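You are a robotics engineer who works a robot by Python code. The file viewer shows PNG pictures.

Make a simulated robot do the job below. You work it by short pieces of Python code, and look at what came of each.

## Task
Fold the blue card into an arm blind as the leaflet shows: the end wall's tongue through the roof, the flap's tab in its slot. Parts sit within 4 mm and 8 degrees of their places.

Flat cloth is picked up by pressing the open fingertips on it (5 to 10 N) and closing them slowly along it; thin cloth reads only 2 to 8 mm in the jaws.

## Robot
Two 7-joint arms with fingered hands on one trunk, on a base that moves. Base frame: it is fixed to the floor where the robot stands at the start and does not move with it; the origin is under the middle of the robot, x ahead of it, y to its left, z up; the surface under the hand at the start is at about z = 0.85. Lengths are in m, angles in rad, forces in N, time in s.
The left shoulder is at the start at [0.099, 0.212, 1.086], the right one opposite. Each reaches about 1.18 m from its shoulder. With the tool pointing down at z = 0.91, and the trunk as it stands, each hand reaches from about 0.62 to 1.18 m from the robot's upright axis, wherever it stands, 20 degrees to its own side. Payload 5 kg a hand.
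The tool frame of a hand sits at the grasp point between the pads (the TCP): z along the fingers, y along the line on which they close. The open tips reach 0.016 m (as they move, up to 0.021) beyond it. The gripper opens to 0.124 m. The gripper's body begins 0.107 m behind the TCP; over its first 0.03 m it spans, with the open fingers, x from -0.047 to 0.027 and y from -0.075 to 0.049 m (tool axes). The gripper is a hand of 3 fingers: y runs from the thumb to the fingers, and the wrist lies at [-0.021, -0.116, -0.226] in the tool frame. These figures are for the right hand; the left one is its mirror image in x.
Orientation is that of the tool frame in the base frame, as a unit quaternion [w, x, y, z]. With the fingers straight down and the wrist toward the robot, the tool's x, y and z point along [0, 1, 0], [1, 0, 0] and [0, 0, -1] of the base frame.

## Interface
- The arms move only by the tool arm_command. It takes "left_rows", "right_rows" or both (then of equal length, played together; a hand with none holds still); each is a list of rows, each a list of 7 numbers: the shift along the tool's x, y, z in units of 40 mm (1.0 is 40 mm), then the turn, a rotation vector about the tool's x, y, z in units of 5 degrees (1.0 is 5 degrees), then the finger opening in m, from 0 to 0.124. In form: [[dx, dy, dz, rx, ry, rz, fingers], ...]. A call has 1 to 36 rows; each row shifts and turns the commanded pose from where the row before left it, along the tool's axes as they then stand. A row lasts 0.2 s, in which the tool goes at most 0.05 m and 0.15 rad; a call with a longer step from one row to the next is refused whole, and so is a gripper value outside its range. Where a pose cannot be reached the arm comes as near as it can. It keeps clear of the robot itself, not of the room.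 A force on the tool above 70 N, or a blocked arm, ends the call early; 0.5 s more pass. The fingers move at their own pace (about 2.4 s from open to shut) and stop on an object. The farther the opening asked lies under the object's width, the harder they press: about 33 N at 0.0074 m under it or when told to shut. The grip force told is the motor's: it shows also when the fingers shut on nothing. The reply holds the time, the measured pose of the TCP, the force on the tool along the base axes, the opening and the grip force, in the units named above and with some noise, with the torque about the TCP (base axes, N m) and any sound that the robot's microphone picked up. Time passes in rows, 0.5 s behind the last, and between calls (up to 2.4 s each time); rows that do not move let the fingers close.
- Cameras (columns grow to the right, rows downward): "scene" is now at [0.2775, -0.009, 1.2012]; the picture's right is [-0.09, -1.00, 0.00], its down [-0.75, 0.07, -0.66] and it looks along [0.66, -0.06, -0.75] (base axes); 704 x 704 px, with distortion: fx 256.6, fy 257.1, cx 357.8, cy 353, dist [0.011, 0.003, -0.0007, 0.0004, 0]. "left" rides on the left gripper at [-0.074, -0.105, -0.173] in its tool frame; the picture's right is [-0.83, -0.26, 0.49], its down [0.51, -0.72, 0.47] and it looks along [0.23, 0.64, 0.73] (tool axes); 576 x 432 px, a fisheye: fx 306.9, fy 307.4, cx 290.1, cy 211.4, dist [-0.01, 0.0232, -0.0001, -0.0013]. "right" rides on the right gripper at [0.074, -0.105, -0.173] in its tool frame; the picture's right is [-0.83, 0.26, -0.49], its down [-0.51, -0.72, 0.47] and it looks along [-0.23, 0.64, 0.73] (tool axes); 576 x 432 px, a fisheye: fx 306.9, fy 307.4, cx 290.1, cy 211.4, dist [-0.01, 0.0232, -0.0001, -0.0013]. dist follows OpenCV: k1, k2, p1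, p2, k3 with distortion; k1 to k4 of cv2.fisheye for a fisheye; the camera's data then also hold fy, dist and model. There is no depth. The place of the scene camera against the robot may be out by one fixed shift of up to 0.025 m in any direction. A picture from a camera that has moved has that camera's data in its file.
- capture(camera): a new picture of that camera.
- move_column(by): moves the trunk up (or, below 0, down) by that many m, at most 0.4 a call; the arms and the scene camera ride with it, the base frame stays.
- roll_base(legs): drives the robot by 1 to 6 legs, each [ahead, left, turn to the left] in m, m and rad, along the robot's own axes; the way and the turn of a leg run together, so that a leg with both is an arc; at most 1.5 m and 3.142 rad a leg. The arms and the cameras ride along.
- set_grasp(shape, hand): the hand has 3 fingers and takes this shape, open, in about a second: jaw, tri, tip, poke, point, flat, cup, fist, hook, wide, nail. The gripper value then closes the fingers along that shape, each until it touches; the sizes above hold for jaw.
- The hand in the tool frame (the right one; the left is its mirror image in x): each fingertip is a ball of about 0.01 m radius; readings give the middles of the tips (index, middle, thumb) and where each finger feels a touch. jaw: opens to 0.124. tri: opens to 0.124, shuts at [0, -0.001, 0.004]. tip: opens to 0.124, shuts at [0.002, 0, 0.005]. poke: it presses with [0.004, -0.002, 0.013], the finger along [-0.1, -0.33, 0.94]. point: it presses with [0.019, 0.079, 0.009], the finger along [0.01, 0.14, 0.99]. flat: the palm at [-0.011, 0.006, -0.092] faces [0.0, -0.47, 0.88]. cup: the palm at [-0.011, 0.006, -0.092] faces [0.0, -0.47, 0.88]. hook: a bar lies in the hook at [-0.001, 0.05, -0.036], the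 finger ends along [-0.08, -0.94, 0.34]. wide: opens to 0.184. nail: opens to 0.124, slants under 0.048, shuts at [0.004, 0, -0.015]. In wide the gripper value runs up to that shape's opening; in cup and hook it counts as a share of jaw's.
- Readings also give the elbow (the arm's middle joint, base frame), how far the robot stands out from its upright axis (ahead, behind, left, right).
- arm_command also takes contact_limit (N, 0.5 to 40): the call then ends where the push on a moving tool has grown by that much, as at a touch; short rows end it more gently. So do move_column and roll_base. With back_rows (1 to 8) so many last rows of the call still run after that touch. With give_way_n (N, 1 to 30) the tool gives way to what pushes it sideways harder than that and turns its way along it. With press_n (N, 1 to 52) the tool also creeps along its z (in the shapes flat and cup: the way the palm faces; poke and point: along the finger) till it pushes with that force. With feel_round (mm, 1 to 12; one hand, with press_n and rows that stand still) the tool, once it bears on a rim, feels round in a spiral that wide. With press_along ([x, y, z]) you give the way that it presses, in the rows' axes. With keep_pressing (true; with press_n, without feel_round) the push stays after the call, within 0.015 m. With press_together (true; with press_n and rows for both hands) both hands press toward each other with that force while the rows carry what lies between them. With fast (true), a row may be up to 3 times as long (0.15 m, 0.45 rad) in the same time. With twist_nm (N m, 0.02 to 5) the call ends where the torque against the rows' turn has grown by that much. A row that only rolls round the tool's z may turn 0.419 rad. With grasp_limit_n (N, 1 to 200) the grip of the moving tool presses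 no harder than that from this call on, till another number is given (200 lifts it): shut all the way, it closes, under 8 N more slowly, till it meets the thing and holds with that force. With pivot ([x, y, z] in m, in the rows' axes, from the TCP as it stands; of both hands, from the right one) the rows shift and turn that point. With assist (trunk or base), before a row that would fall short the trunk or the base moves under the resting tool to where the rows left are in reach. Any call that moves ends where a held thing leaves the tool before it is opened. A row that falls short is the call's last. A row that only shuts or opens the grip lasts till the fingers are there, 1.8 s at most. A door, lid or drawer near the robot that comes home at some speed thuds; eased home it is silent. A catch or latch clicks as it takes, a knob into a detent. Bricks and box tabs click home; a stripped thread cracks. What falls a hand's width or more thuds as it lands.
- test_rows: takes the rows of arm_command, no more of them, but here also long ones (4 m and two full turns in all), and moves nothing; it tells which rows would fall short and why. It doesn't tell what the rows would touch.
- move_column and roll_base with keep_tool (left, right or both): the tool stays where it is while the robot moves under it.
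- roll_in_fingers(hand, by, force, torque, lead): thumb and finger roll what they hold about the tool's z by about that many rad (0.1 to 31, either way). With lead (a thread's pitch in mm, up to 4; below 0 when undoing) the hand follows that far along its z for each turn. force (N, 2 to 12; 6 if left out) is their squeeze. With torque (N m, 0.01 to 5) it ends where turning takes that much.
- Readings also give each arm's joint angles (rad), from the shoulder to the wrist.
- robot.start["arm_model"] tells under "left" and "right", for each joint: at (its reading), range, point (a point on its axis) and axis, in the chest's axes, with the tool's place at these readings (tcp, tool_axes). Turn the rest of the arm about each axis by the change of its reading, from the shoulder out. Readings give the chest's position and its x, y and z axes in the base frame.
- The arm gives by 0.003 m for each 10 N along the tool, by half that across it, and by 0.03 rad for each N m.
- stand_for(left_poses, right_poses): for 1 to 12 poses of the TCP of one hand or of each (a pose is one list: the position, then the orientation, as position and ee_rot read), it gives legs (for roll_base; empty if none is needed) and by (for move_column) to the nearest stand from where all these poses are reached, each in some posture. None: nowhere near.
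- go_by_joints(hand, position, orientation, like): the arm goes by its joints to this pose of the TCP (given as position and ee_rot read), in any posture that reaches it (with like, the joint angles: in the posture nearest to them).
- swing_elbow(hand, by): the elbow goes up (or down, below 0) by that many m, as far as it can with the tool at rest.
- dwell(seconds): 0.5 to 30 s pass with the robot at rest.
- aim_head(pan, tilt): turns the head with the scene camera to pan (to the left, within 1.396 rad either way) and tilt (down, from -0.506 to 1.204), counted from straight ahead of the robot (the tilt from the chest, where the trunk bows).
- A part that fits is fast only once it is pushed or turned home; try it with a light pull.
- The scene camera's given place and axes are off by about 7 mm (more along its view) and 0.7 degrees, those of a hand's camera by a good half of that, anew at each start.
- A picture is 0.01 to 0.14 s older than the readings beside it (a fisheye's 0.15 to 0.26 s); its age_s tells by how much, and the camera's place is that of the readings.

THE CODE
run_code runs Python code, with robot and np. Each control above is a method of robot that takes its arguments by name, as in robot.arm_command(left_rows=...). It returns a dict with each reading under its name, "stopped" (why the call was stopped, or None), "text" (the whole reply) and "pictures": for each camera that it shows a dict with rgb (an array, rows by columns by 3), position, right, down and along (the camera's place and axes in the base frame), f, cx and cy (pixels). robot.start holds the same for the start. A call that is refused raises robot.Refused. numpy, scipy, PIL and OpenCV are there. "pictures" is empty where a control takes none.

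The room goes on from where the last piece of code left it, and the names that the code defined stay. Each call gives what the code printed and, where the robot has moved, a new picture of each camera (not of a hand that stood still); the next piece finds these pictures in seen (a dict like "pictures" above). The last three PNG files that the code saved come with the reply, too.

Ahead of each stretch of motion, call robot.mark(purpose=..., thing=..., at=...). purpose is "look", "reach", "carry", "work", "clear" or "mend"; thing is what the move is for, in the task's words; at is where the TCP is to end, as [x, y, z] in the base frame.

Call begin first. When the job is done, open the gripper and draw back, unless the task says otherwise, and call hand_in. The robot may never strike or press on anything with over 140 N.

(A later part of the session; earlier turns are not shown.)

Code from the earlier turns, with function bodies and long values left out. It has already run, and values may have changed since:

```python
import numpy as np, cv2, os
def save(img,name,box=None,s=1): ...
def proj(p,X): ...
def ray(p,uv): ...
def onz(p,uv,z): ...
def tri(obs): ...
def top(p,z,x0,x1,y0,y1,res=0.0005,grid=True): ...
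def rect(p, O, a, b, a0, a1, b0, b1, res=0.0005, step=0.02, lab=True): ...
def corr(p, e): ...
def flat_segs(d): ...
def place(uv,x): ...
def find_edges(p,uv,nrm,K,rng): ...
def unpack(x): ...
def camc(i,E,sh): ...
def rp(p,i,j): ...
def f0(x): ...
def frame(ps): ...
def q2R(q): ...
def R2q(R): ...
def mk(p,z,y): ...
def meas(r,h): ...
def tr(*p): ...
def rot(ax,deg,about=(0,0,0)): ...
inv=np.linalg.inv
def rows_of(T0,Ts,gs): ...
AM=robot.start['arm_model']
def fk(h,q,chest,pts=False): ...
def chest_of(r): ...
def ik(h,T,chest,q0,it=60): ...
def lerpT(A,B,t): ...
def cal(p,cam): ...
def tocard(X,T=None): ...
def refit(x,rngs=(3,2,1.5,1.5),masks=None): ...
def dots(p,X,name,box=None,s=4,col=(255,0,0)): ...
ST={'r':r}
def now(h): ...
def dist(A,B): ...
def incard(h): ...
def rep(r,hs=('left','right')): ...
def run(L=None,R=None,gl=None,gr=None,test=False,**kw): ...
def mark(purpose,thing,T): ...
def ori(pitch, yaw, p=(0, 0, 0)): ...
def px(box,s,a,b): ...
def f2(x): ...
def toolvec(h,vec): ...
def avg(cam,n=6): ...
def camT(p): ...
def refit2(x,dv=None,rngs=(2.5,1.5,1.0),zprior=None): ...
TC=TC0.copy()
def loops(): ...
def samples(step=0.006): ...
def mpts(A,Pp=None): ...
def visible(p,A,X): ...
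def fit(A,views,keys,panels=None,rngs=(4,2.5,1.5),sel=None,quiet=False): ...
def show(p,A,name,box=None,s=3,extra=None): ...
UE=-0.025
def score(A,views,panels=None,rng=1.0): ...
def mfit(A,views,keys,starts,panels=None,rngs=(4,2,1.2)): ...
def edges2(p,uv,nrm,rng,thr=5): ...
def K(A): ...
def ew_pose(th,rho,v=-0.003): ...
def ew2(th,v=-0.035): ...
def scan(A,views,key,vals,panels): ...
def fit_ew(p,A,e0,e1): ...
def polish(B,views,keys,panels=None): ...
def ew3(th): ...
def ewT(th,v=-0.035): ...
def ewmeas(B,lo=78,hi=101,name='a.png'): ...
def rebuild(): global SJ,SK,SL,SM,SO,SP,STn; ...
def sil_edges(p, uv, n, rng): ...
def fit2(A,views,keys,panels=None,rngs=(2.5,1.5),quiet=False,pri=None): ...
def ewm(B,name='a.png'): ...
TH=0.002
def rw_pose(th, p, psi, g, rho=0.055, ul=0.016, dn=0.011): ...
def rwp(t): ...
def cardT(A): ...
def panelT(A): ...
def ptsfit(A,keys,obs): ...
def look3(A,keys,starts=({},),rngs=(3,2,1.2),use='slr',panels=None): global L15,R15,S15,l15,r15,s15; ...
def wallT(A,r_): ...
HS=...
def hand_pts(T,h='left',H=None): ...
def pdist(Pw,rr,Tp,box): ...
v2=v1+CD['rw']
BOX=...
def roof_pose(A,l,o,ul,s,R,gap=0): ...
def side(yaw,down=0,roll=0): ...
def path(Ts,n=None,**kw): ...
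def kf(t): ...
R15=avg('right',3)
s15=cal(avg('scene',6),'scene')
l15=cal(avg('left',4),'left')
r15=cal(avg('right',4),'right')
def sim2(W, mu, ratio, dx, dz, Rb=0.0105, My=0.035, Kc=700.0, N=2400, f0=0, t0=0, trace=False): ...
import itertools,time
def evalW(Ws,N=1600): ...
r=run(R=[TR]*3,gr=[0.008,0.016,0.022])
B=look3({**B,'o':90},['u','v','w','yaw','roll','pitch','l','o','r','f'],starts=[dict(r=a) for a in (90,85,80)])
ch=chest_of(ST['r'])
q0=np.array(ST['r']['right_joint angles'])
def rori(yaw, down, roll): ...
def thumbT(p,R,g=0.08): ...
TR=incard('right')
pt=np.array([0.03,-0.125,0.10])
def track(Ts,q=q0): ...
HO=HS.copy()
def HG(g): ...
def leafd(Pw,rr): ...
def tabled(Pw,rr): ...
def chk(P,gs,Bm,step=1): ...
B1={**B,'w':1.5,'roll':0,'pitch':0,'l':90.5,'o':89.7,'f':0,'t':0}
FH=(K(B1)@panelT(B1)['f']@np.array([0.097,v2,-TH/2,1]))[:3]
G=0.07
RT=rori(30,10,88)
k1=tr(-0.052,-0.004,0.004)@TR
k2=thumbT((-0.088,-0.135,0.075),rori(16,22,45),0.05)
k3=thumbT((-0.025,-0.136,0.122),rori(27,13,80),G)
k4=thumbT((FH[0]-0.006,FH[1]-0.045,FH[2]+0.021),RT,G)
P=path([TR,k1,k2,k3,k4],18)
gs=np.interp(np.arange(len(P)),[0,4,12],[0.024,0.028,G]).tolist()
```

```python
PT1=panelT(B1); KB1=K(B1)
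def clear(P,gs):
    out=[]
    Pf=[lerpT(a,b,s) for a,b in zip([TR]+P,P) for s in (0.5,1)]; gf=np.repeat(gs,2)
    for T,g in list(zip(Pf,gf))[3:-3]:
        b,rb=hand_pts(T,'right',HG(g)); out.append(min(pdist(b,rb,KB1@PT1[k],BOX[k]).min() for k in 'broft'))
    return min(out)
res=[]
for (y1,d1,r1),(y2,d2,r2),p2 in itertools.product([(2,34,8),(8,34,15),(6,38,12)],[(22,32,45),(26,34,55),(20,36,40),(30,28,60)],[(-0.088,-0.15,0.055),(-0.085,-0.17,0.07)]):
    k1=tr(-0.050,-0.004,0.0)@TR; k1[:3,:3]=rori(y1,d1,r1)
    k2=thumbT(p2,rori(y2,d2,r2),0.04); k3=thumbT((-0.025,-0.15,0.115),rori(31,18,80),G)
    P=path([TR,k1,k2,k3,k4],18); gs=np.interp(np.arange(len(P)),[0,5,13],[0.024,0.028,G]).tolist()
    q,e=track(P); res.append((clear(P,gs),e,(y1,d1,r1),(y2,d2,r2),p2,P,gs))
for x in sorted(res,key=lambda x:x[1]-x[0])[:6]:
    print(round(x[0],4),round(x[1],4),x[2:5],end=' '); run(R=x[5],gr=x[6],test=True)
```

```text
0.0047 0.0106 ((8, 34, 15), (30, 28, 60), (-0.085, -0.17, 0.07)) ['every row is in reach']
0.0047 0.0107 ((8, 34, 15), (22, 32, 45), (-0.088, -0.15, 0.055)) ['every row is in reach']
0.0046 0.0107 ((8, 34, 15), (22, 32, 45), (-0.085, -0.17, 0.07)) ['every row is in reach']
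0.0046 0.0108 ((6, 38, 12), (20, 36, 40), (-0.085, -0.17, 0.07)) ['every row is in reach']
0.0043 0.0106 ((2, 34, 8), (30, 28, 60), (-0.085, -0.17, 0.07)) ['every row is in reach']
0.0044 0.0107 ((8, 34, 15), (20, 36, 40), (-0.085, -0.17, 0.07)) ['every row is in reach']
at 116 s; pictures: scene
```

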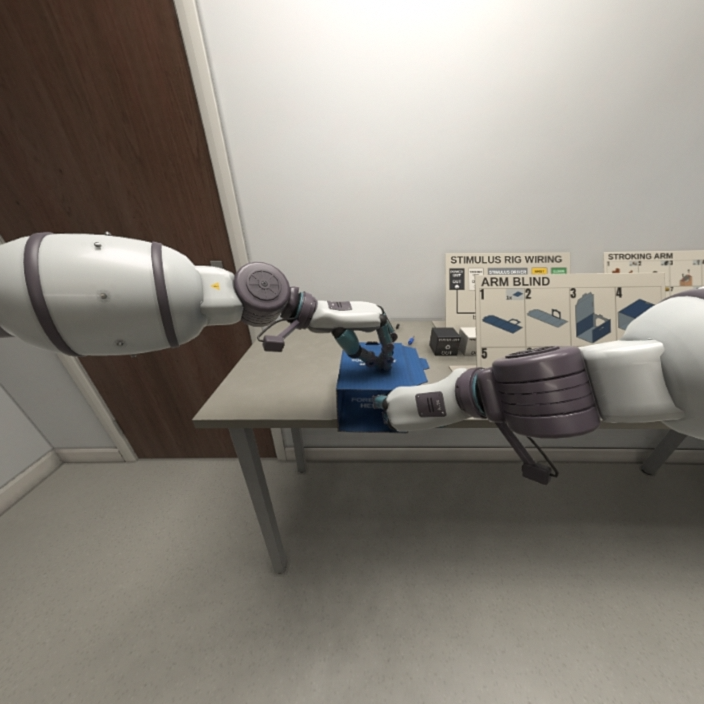

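```python
k1=tr(-0.056,-0.006,-0.002)@TR; k1[:3,:3]=rori(8,34,15)
k2=thumbT((-0.088,-0.155,0.05),rori(24,32,48),0.04); k3=thumbT((-0.02,-0.15,0.118),rori(31,18,80),G)
k4=thumbT((FH[0]-0.006,FH[1]-0.046,FH[2]+0.023),RT,G)
P=path([TR,k1,k2,k3,k4],19); gs=np.interp(np.arange(len(P)),[0,6,14],[0.025,0.028,G]).tolist()
chk(P,gs,B1); run(R=P,gr=gs,test=True)
```

```text
0 [-58. -72.  54.] {'b': 29, 'r': 6, 'o': 13, 'f': 28, 't': 71} hand 55 leaf 152 table 42 [ 2.7  1.  -2.2  2.4 -2.6  0.6 -3. ] 0.011 [-0.36 -0.58  0.35]
1 [-72. -73.  53.] {'b': 31, 'r': 7, 'o': 21, 'f': 38, 't': 83} hand 64 leaf 157 table 51 [ 2.6  1.  -2.1  2.4 -2.7  0.6 -3. ] 0.009 [-0.38 -0.59  0.32]
2 [-85. -74.  53.] {'b': 34, 'r': 11, 'o': 25, 'f': 41, 't': 94} hand 73 leaf 161 table 62 [ 2.4  1.1 -2.   2.4 -2.7  0.6 -3. ] 0.006 [-0.39 -0.61  0.29]
3 [-95. -75.  53.] {'b': 40, 'r': 15, 'o': 30, 'f': 45, 't': 103} hand 81 leaf 165 table 69 [ 2.3  1.1 -1.9  2.5 -2.8  0.6 -3. ] 0.0 [-0.41 -0.62  0.26]
4 [-101.  -77.   53.] {'b': 45, 'r': 18, 'o': 33, 'f': 46, 't': 106} hand 86 leaf 166 table 73 [ 2.2  1.2 -1.8  2.5 -2.8  0.5 -2.9] 0.0 [-0.43 -0.63  0.23]
5 [-101.  -83.   53.] {'b': 47, 'r': 14, 'o': 30, 'f': 42, 't': 102} hand 86 leaf 162 table 72 [ 2.   1.2 -1.6  2.5 -2.9  0.5 -2.9] 0.0 [-0.45 -0.64  0.2 ]
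6 [-99. -96.  56.] {'b': 50, 'r': 9, 'o': 25, 'f': 36, 't': 94} hand 88 leaf 152 table 71 [ 1.8  1.3 -1.4  2.5 -2.9  0.4 -2.9] 0.0 [-0.48 -0.65  0.18]
7 [ -96. -112.   60.] {'b': 56, 'r': 16, 'o': 20, 'f': 29, 't': 85} hand 90 leaf 137 table 70 [ 1.5  1.3 -1.1  2.4 -2.8  0.3 -2.9] 0.0 [-0.51 -0.65  0.16]
8 [ -92. -127.   66.] {'b': 66, 'r': 22, 'o': 24, 'f': 20, 't': 77} hand 93 leaf 125 table 68 [ 1.3  1.3 -0.9  2.4 -2.8  0.2 -2.8] 0.0 [-0.53 -0.66  0.14]
9 [ -86. -133.   72.] {'b': 77, 'r': 22, 'o': 26, 'f': 12, 't': 69} hand 91 leaf 120 table 67 [ 1.1  1.3 -0.7  2.4 -2.8  0.2 -2.8] 0.0 [-0.54 -0.65  0.11]
10 [ -78. -135.   86.] {'b': 89, 'r': 19, 'o': 17, 'f': 5, 't': 59} hand 83 leaf 118 table 69 [ 1.   1.2 -0.5  2.4 -2.8  0.1 -2.8] 0.0 [-0.55 -0.64  0.08]
11 [ -66. -136.  106.] {'b': 98, 'r': 28, 'o': 25, 'f': 14, 't': 53} hand 69 leaf 117 table 76 [ 0.9  1.2 -0.4  2.3 -2.7  0.1 -2.8] 0.0 [-0.55 -0.63  0.05]
12 [ -52. -137.  126.] {'b': 109, 'r': 48, 'o': 45, 'f': 37, 't': 58} hand 55 leaf 115 table 87 [ 0.9  1.1 -0.4  2.3 -2.7  0.2 -2.8] 0.0 [-0.54 -0.62  0.02]
13 [ -38. -137.  144.] {'b': 118, 'r': 66, 'o': 63, 'f': 34, 't': 45} hand 48 leaf 113 table 97 [ 0.9  1.  -0.3  2.3 -2.7  0.2 -2.8] 0.0 [-0.53 -0.6  -0.01]
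14 [ -24. -138.  156.] {'b': 124, 'r': 64, 'o': 62, 'f': 32, 't': 33} hand 50 leaf 109 table 104 [ 0.9  0.9 -0.3  2.3 -2.7  0.2 -2.8] 0.0 [-0.52 -0.57 -0.04]
15 [ -12. -137.  163.] {'b': 127, 'r': 62, 'o': 59, 'f': 30, 't': 23} hand 55 leaf 106 table 110 [ 0.9  0.8 -0.3  2.3 -2.7  0.2 -2.8] 0.0 [-0.52 -0.55 -0.07]
16 [   2. -134.  167.] {'b': 127, 'r': 57, 'o': 54, 'f': 26, 't': 16} hand 58 leaf 104 table 113 [ 0.9  0.8 -0.2  2.2 -2.7  0.2 -2.8] 0.0 [-0.51 -0.52 -0.09]
17 [  15. -129.  170.] {'b': 125, 'r': 50, 'o': 47, 'f': 21, 't': 12} hand 61 leaf 103 table 115 [ 0.9  0.7 -0.2  2.2 -2.7  0.2 -2.8] 0.0 [-0.5  -0.49 -0.12]
18 [  29. -123.  172.] {'b': 124, 'r': 43, 'o': 40, 'f': 16, 't': 11} hand 61 leaf 104 table 114 [ 0.9  0.6 -0.2  2.2 -2.7  0.2 -2.8] 0.0 [-0.49 -0.46 -0.14]
['every row is in reach']
at 116 s; pictures: scene
```

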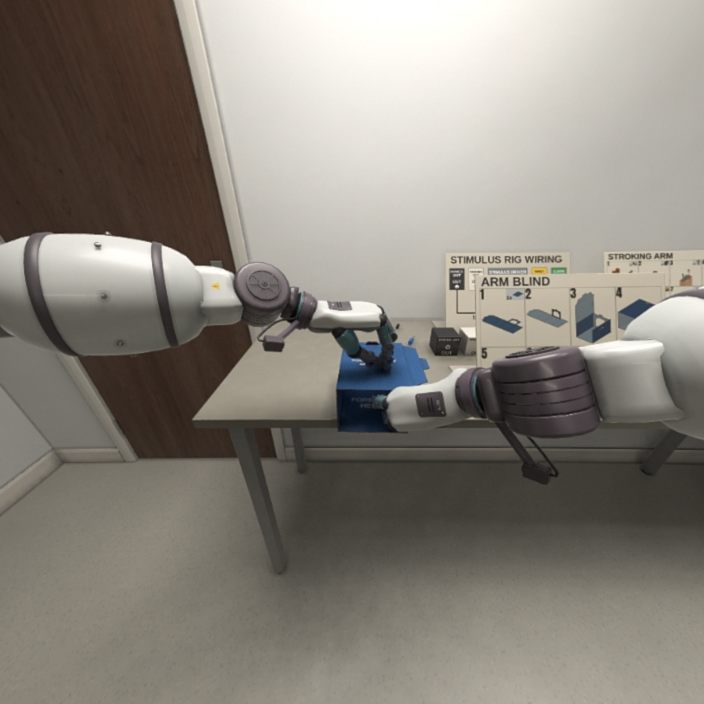

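```python
k1=tr(-0.058,-0.006,-0.002)@TR; k1[:3,:3]=rori(8,34,15)
k2=thumbT((-0.092,-0.166,0.052),rori(24,32,48),0.04); k3=thumbT((-0.022,-0.158,0.12),rori(31,18,80),G)
P=path([TR,k1,k2,k3,k4],19); gs=np.interp(np.arange(len(P)),[0,6,14],[0.025,0.028,G]).tolist()
print(clear(P,gs)); t_=robot.test_rows(right_rows=rows_of(now('right'),[TC@T for T in P],gs))['text']; print(t_[:100])
if 'every row' in t_:
    mark('reach','tab of the blue card',P[-1])
    r=run(R=P,gr=gs); rep(r,['left'])
    B=look3({**B,'o':89.7,'f':0},['u','v','w','yaw','roll','pitch','l','o','r','f','t'])
    show(s15,B,'s.png',box=(320,280,480,440),s=6); show(r15,B,'r.png',s=2); show(l15,B,'l.png',s=2)
```

```text
0.00811482411100621
every row is in reach
right fingertips at the last pose, as now bent (base frame): [[0.669, -0.115, 
t 121.1 stopped: None
right p [  27.6 -121.7  175. ] z [ 0.853  0.493 -0.172] y [0.134 0.111 0.985] F [-0.2 -0.7  0. ] M [-0.03  0.03  0.01] gap 0.0674 grip 0.0
   tips [[33.3, -106.7, 217.9], [46.1, -128.6, 218.1], [25.1, -126.3, 129.2]] q [0.92, 0.607, -0.234, 2.175, -2.843, 0.155, -2.698]
{'left_still pressing with': 8, "right joints allow a turn about the tool's z of": [0.873, -0.873]}
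t 121.1 stopped: None
left p [  6.7 -22.  121.4] z [ 0.181 -0.439 -0.88 ] y [ 0.16  -0.87   0.467] F [ 0.4 -0.5  7.1] M [ 0.02 -0.   -0.02] gap 0.0 grip 8.2
   tips [[0.1, -31.7, 119.3], [23.2, -25.4, 120.7], [7.9, -19.0, 119.1]] q [2.463, 0.791, -1.847, 1.866, -0.752, 0.393, 2.304]
{'left_still pressing with': 8, "right joints allow a turn about the tool's z of": [0.873, -0.873]}
score 346
{'u': '-63.8+-0.1', 'v': '-7.6+-0.2', 'w': '2.1+-0.1', 'yaw': '-1.4+-0.0', 'roll': '0.1+-0.1', 'pitch': '-0.3+-0.0', 'l': '90.9+-0.1', 'o': '88.9+-0.1', 'r': '88.5+-0.2', 'f': '0.8+-0.4', 't': '2.2+-1.4'} [229, 189, 72] med 0.2173511254637821
at 121 s; pictures: scene, right, s.png, r.png, l.png
```

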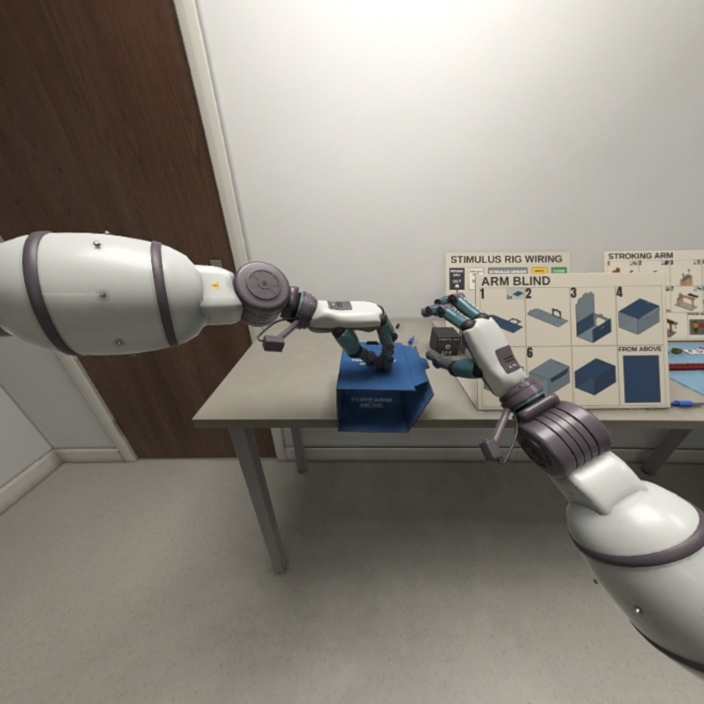

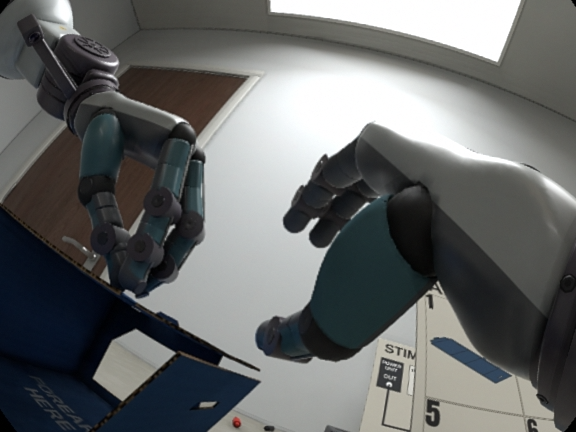

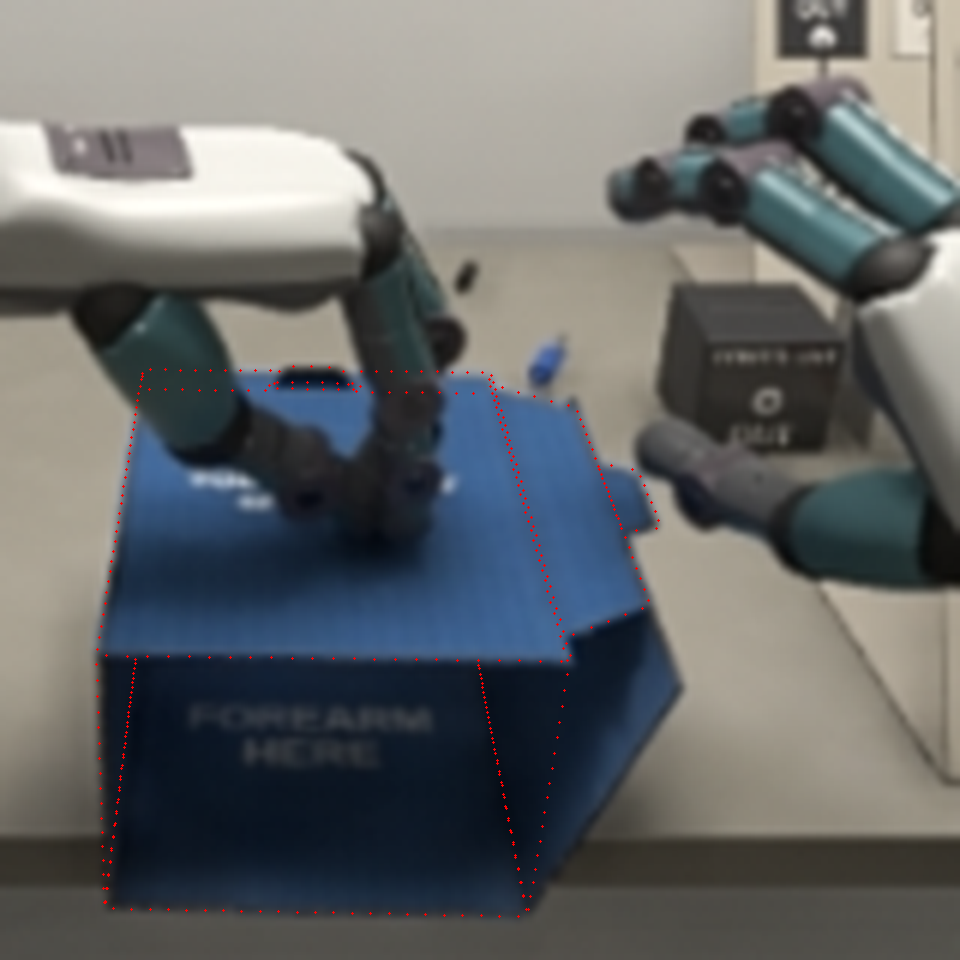

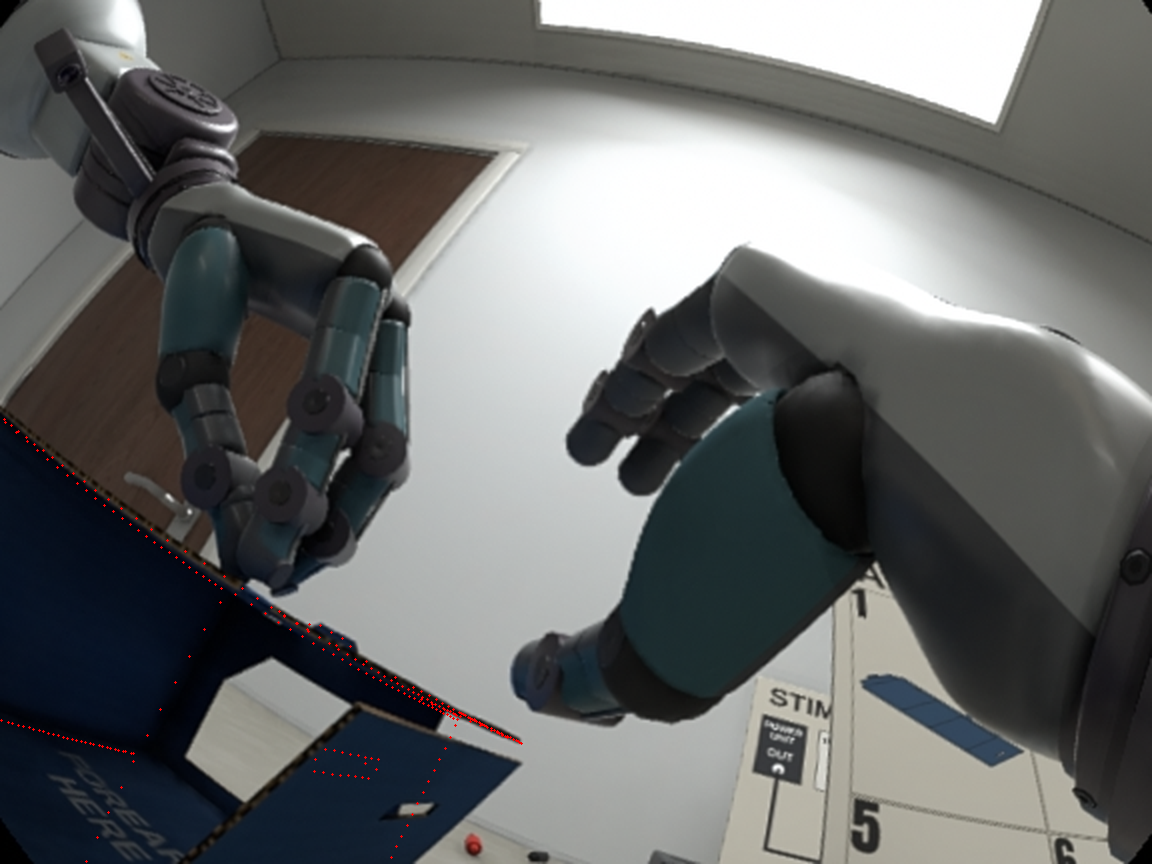

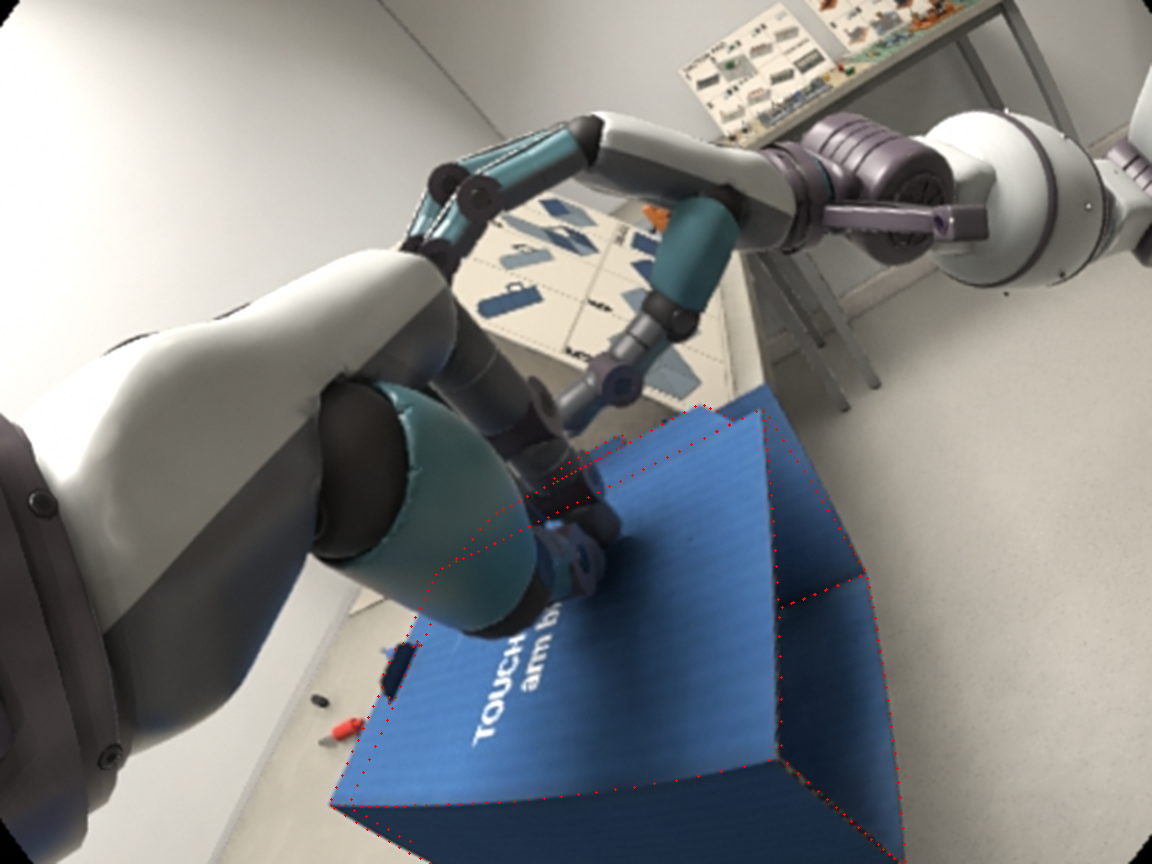

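```python
B=mfit(B,[s15,l15,r15],['u','v','w','yaw','roll','pitch','l','o','r','f','t'],[dict(r=a) for a in (56,60,64,68)])
show(r15,B,'r.png',box=(0,200,400,432),s=3); show(s15,B,'s.png',box=(320,280,480,440),s=6)
FH=(K(B)@panelT(B)['f']@np.array([0.097,v2,-TH/2,1]))[:3]; print('flap hinge',FH)
Br=fit(B,[r15],['v','w','r','f'],rngs=(2,1.2)); print((K(Br)@panelT(Br)['f']@np.array([0.097,v2,-TH/2,1]))[:3])
print(ST['r']['right_fingertips'])
```

```text
score 371
{'u': '-63.7+-0.1', 'v': '-6.4+-0.2', 'w': '2.6+-0.1', 'yaw': '-0.9+-0.0', 'roll': '0.6+-0.1', 'pitch': '-1.2+-0.0', 'l': '90.2+-0.1', 'o': '89.2+-0.1', 'r': '68.3+-0.2', 'f': '2.4+-0.3', 't': '3.0+-1.3'} [232, 147, 170] med 0.30073921690641464
flap hinge [ 0.0299 -0.0799  0.1085]
{'v': '-6.3+-0.3', 'w': '2.6+-0.0', 'r': '68.2+-0.2', 'f': '2.1+-0.5'} [155] med 0.19051067119105664
[ 0.0299 -0.0798  0.1086]
[[0.0088, 0.0447, 0.0049], [-0.0166, 0.0442, 0.005], [-0.0014, -0.0459, 0.0035]]
at 121 s; pictures: r.png, s.png
```

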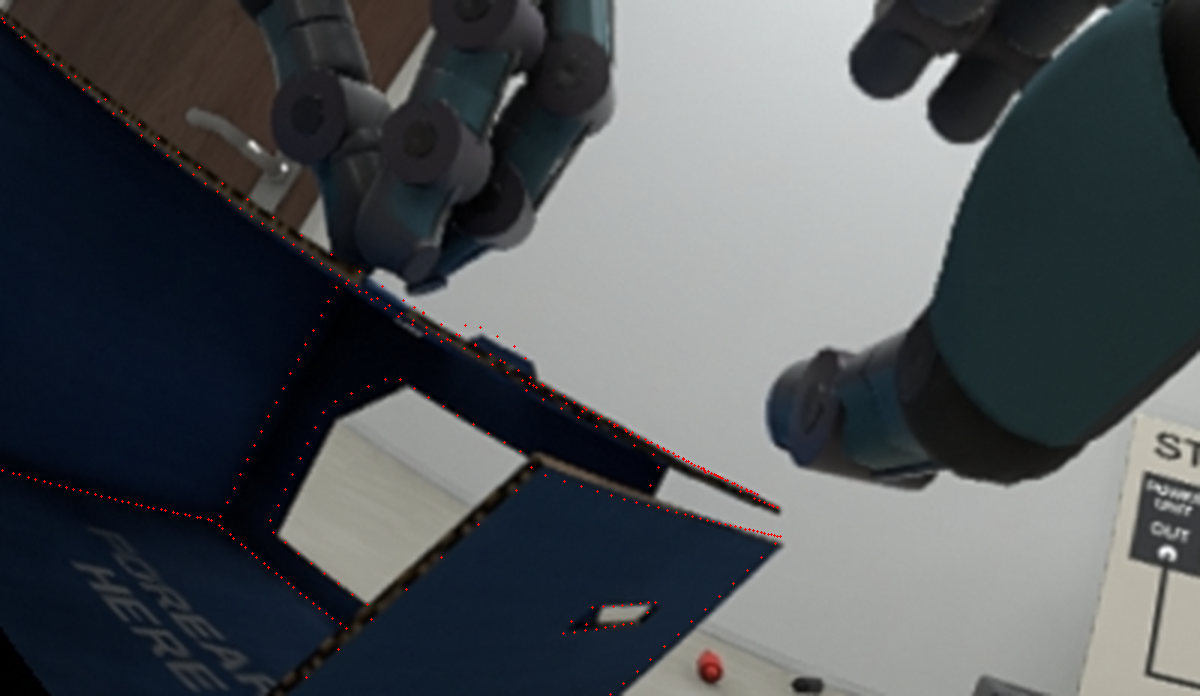

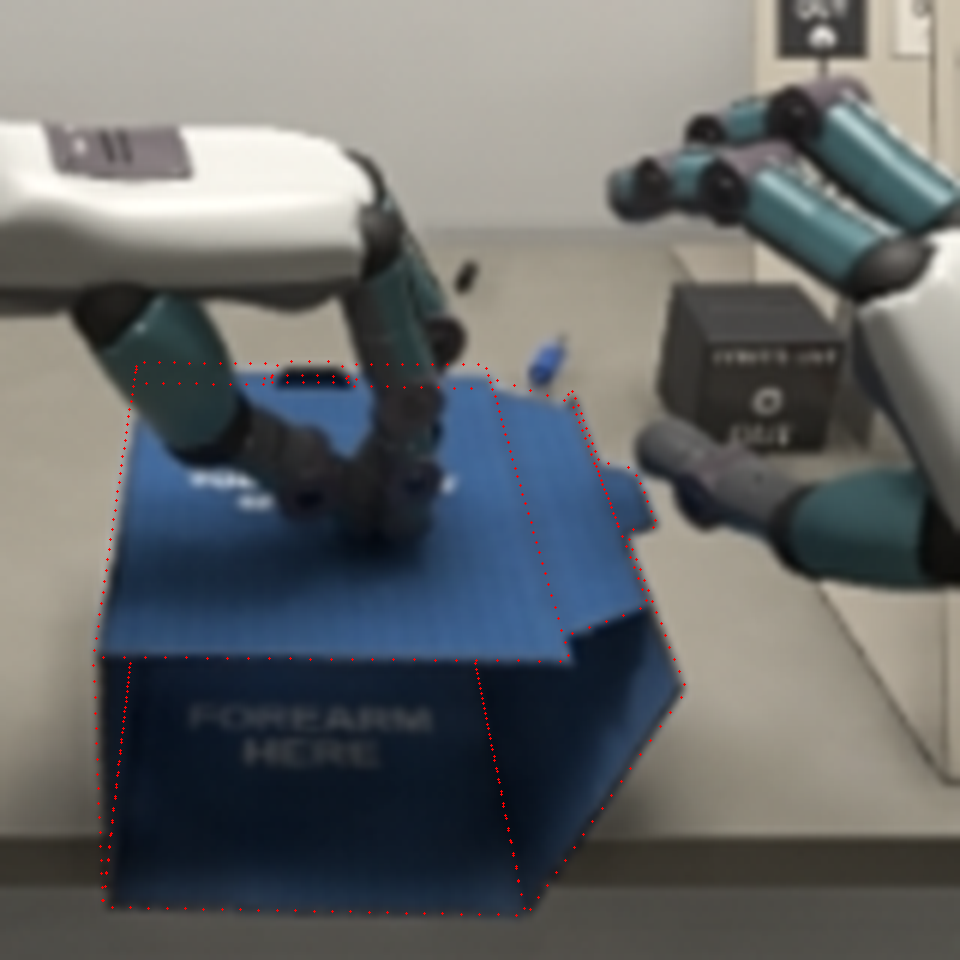

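```python
B1={**B,'u':-63.7,'v':-7.6,'w':2.0,'yaw':-1.4,'roll':0,'pitch':0,'l':90.7,'o':89.3,'f':0,'t':0,'r':68}
B1=fit(B1,[s15,l15,r15],['u','v','w','yaw','l','o','r','f'],rngs=(2,1.2))
FH=(K(B1)@panelT(B1)['f']@np.array([0.097,v2,-TH/2,1]))[:3]; print('flap hinge',FH)
def XZ(u,x,z): return np.array([u/1000,FH[1]+np.tan(np.radians(B1['yaw']))*(u/1000-FH[0])-x/1000,FH[2]+z/1000])
def toXZ(p): return np.array([p[0],FH[1]+np.tan(np.radians(B1['yaw']))*(p[0]-FH[0])-p[1],p[2]-FH[2]])*1000
def thumbT(p,R,g):
    T=np.eye(4);T[:3,:3]=R;T[:3,3]=np.array(p)-R@np.array([-0.0012,-(g/2+0.011),0.0035]);return T
def tipsXZ(T,g): return [toXZ((T@np.r_[t,1])[:3]).round(1).tolist() for t in ([0.0088,g/2+0.0098,0.005],[-0.0166,g/2+0.0095,0.005],[-0.0012,-g/2-0.011,0.0035])]
def mtips(): return [toXZ((incard('right')@np.r_[t,1])[:3]).round(1).tolist() for t in ST['r']['right_fingertips']]
TR=incard('right'); print(mtips())
RW=rori(35,3,107)
Ks=[TR,thumbT(XZ(12,60,0),rori(32,8,94),G),thumbT(XZ(-8,52,-42),rori(34,5,102),G),thumbT(XZ(-20,30,-66),RW,G),thumbT(XZ(-22,8.5,-66),RW,G)]
P=path(Ks,14); ch=chest_of(ST['r'])
chk(P,G,B1); run(R=P,gr=G,test=True); print(tipsXZ(P[-1],G))
for g in (0.06,0.05,0.04,0.03): print(g,tipsXZ(thumbT(XZ(-22,8.5,-66),RW,g),g))
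```

```text
{'u': '-63.6+-0.1', 'v': '-7.1+-0.2', 'w': '2.5+-0.1', 'yaw': '-1.5+-0.0', 'l': '91.3+-0.1', 'o': '88.4+-0.1', 'r': '67.7+-0.1', 'f': '2.3+-0.4'} [250, 212, 79] med 0.2607522637779169
flap hinge [ 0.0315 -0.0814  0.1063]
[[33.3, 25.3, 111.6], [46.1, 46.9, 111.8], [25.1, 45.1, 22.9]]
0 [  25. -127.  171.] {'b': 123, 'r': 21, 'o': 41, 'f': 16, 't': 10} hand 65 leaf 103 table 114 [ 0.9  0.6 -0.2  2.2 -2.8  0.1 -2.8] 0.0 [-0.5  -0.46 -0.14]
1 [  23. -133.  167.] {'b': 121, 'r': 19, 'o': 44, 'f': 17, 't': 7} hand 68 leaf 99 table 110 [ 0.9  0.6 -0.2  2.2 -2.7  0.1 -2.8] 0.0 [-0.5  -0.46 -0.14]
2 [  20. -138.  161.] {'b': 118, 'r': 18, 'o': 47, 'f': 18, 't': 6} hand 71 leaf 95 table 104 [ 0.9  0.6 -0.2  2.2 -2.7  0.1 -2.8] 0.0 [-0.51 -0.46 -0.15]
3 [  16. -141.  154.] {'b': 113, 'r': 15, 'o': 48, 'f': 18, 't': 4} hand 71 leaf 93 table 97 [ 0.8  0.6 -0.2  2.2 -2.7  0.1 -2.8] 0.0 [-0.52 -0.46 -0.15]
4 [  12. -141.  145.] {'b': 105, 'r': 11, 'o': 47, 'f': 17, 't': 3} hand 69 leaf 94 table 88 [ 0.8  0.6 -0.2  2.2 -2.7  0.1 -2.8] 0.0 [-0.53 -0.45 -0.16]
5 [   8. -141.  135.] {'b': 95, 'r': 10, 'o': 47, 'f': 19, 't': 8} hand 68 leaf 95 table 77 [ 0.8  0.5 -0.2  2.2 -2.7  0.  -2.8] 0.0 [-0.54 -0.44 -0.17]
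6 [   3. -140.  123.] {'b': 84, 'r': 12, 'o': 49, 'f': 24, 't': 18} hand 67 leaf 96 table 65 [ 0.7  0.5 -0.2  2.2 -2.7  0.  -2.8] 0.0 [-0.55 -0.43 -0.17]
7 [  -2. -139.  111.] {'b': 74, 'r': 14, 'o': 53, 'f': 31, 't': 29} hand 68 leaf 94 table 54 [ 0.7  0.5 -0.1  2.2 -2.7 -0.  -2.8] 0.0 [-0.57 -0.42 -0.18]
8 [  -7. -136.  100.] {'b': 63, 'r': 14, 'o': 53, 'f': 33, 't': 29} hand 69 leaf 94 table 43 [ 0.7  0.5 -0.1  2.2 -2.7 -0.  -2.8] 0.0 [-0.58 -0.41 -0.19]
9 [ -11. -129.   89.] {'b': 49, 'r': 10, 'o': 42, 'f': 21, 't': 19} hand 66 leaf 96 table 33 [ 0.7  0.4 -0.2  2.2 -2.7 -0.1 -2.8] 0.0 [-0.59 -0.4  -0.2 ]
10 [ -14. -122.   85.] {'b': 41, 'r': 4, 'o': 35, 'f': 14, 't': 12} hand 60 leaf 101 table 30 [ 0.7  0.4 -0.2  2.2 -2.7 -0.1 -2.8] 0.0 [-0.59 -0.39 -0.2 ]
11 [ -15. -115.   85.] {'b': 36, 'r': -2, 'o': 29, 'f': 12, 't': 8} hand 54 leaf 107 table 30 [ 0.7  0.4 -0.2  2.2 -2.7 -0.1 -2.8] 0.0 [-0.59 -0.38 -0.2 ]
12 [ -16. -107.   85.] {'b': 33, 'r': -9, 'o': 23, 'f': 11, 't': 6} hand 46 leaf 113 table 31 [ 0.7  0.4 -0.2  2.2 -2.7 -0.1 -2.8] 0.0 [-0.59 -0.37 -0.21]
13 [-16. -99.  85.] {'b': 30, 'r': -7, 'o': 17, 'f': 6, 't': 6} hand 38 leaf 119 table 31 [ 0.7  0.4 -0.2  2.2 -2.7 -0.  -2.8] 0.0 [-0.59 -0.36 -0.21]
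['every row is in reach']
[[-7.2, 18.5, 23.6], [6.4, 38.2, 15.9], [-22.0, 8.5, -66.0]]
0.06 [[-9.3, 16.4, 14.0], [4.3, 36.1, 6.3], [-22.0, 8.5, -66.0]]
0.05 [[-11.4, 14.4, 4.5], [2.2, 34.1, -3.2], [-22.0, 8.5, -66.0]]
0.04 [[-13.4, 12.3, -5.1], [0.1, 32.0, -12.8], [-22.0, 8.5, -66.0]]
0.03 [[-15.5, 10.3, -14.6], [-2.0, 30.0, -22.3], [-22.0, 8.5, -66.0]]
at 121 s; pictures: scene
```

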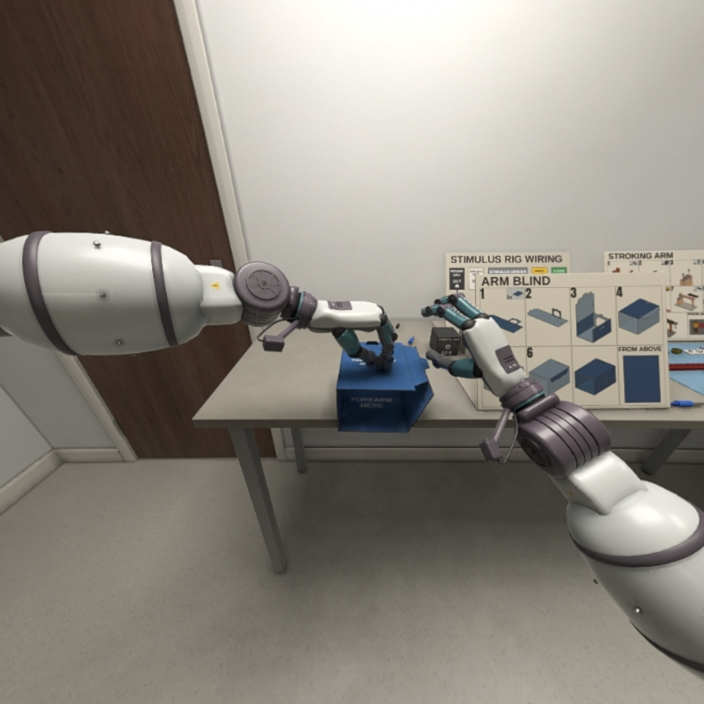

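```python
Ks=[TR,thumbT(XZ(12,63,0),rori(32,8,94),G),thumbT(XZ(-8,53,-42),rori(34,5,102),G),thumbT(XZ(-20,30,-66),RW,G),thumbT(XZ(-22,8.5,-67),RW,G)]
P=path(Ks,14)
mark('mend','right side wall of the blue card',P[-1])
r=run(R=P,gr=G); print(mtips()); rep(r,['left'])
B=look3({**B1,'r':89},['u','v','w','yaw','l','o','r','f'],starts=[dict(r=a) for a in (84,87,90)])
show(s15,B,'s.png',box=(320,280,480,440),s=6); show(r15,B,'r.png',s=2)
```

```text
t 124.3 stopped: None
right p [ -14.3 -102.    82.3] z [ 0.822  0.567 -0.058] y [ 0.209 -0.206  0.956] F [ 1.5 -0.9  0.4] M [-0.01 -0.   -0.01] gap 0.0688 grip 0.1
   tips [[-5.6, -101.4, 127.2], [7.9, -121.5, 119.5], [-20.2, -91.7, 37.8]] q [0.658, 0.367, -0.175, 2.161, -2.826, -0.044, -2.684]
{'left_still pressing with': 8, 'right_touch': [None, None, [0.0036, -0.0512, 0.016]], "right joints allow a turn about the tool's z of": [0.524, -0.698]}
[[-5.6, 20.9, 20.9], [7.9, 40.7, 13.1], [-20.2, 11.6, -68.6]]
t 124.3 stopped: None
left p [  6.7 -22.  121.3] z [ 0.181 -0.439 -0.88 ] y [ 0.16  -0.87   0.467] F [-0.2  0.2  7.2] M [-0.04 -0.01  0.03] gap 0.0 grip 8.1
   tips [[0.1, -31.7, 119.2], [23.2, -25.4, 120.6], [7.1, -20.1, 119.5]] q [2.463, 0.792, -1.847, 1.866, -0.752, 0.393, 2.304]
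{'left_still pressing with': 8, 'right_touch': [None, None, [0.0036, -0.0512, 0.016]], "right joints allow a turn about the tool's z of": [0.524, -0.698]}
score 405
{'u': '-63.4+-0.1', 'v': '-7.9+-0.2', 'w': '2.1+-0.0', 'yaw': '-1.5+-0.0', 'l': '90.8+-0.1', 'o': '89.1+-0.1', 'r': '85.9+-0.2', 'f': '0.8+-0.5'} [221, 186, 141] med 0.27408612289187345
at 124 s; pictures: scene, right, s.png, r.png
```

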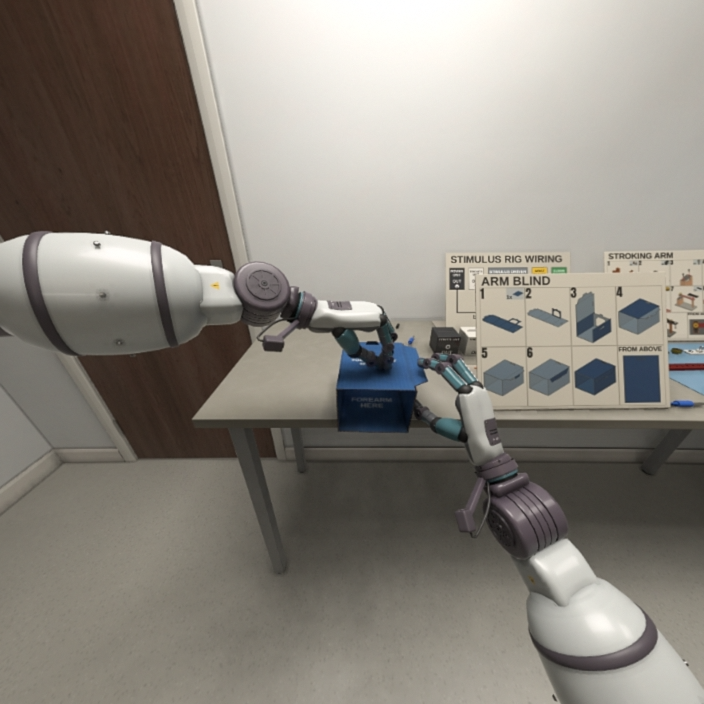

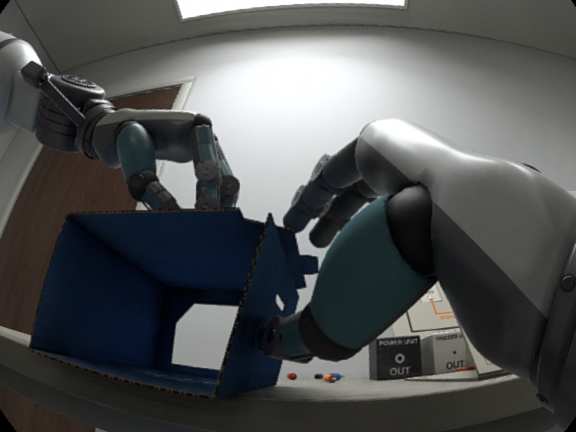

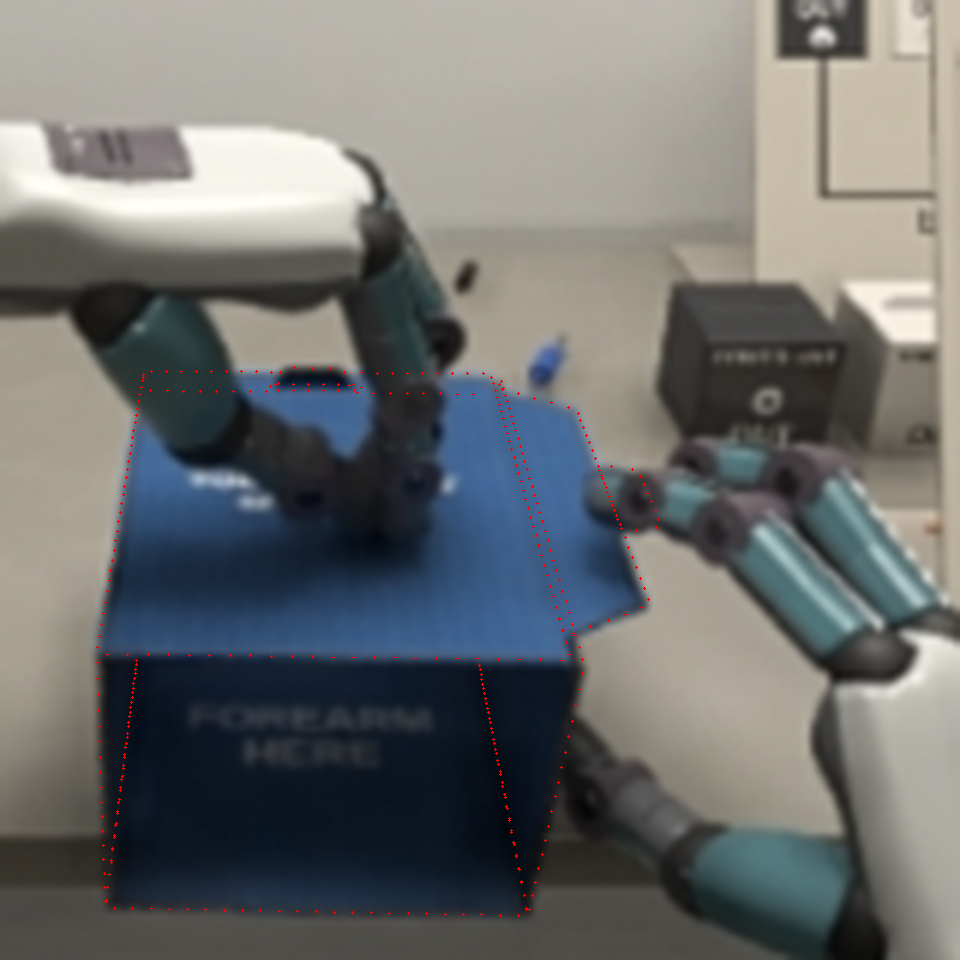

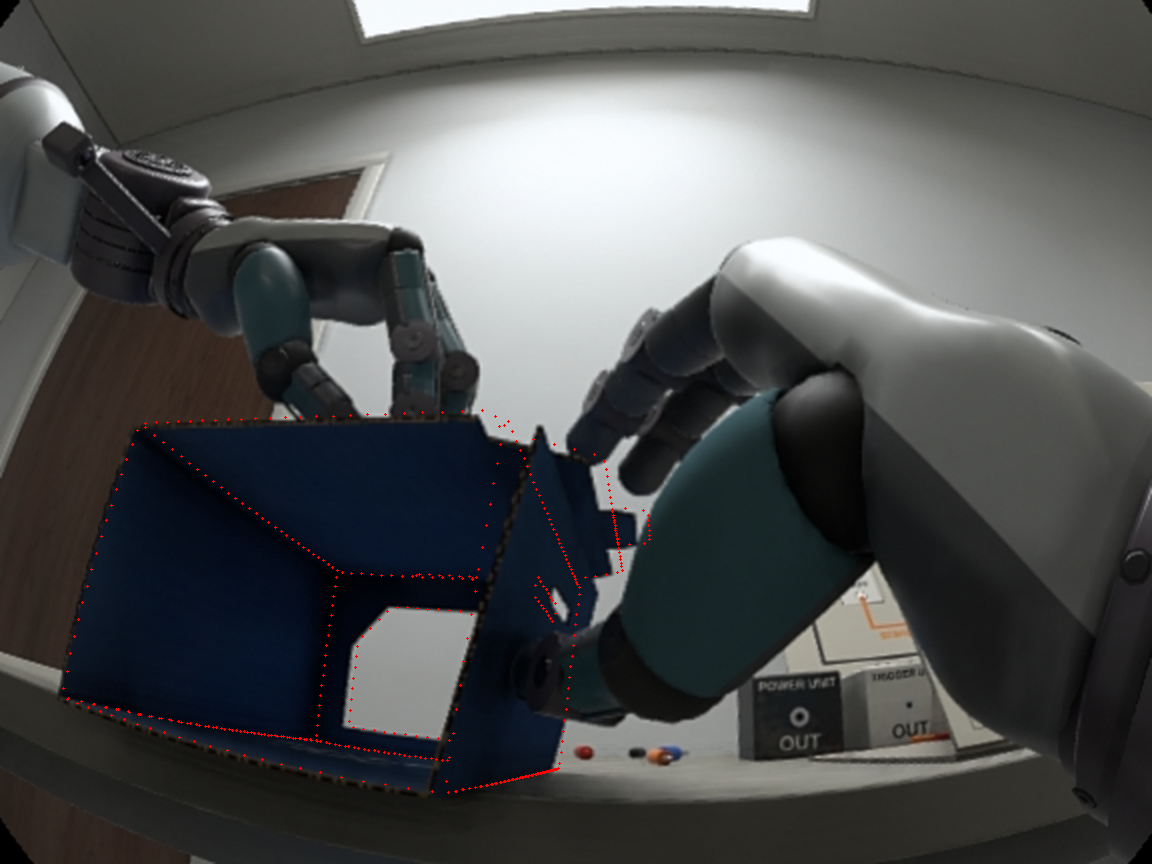

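```python
img=R15['rgb'] if isinstance(R15,dict) else R15
def bright(p,g=0.55): return (255*(np.clip(p['rgb'],0,255)/255.)**g).astype(np.uint8)
save(bright(r15),'r0.png',box=(190,190,340,410),s=5)
Br=mfit({**B,'pitch':0,'roll':0},[r15],['u','v','w','yaw','l','o','r','f'],[dict(r=a,v=b,l=c) for a in (80,83,86) for b in (-8,-6,-4) for c in (89,90.5)])
show({**r15,'rgb':bright(r15)},Br,'r.png',box=(0,180,360,420),s=4)
```

```text
score 215
{'u': '-61.0+-0.2', 'v': '-3.6+-0.2', 'w': '1.9+-0.0', 'yaw': '-1.6+-0.1', 'l': '90.5+-0.1', 'o': '90.2+-0.2', 'r': '77.4+-0.2', 'f': '-2.0+-0.9'} [265] med 0.2137430932397702
at 124 s; pictures: r0.png, r.png
```

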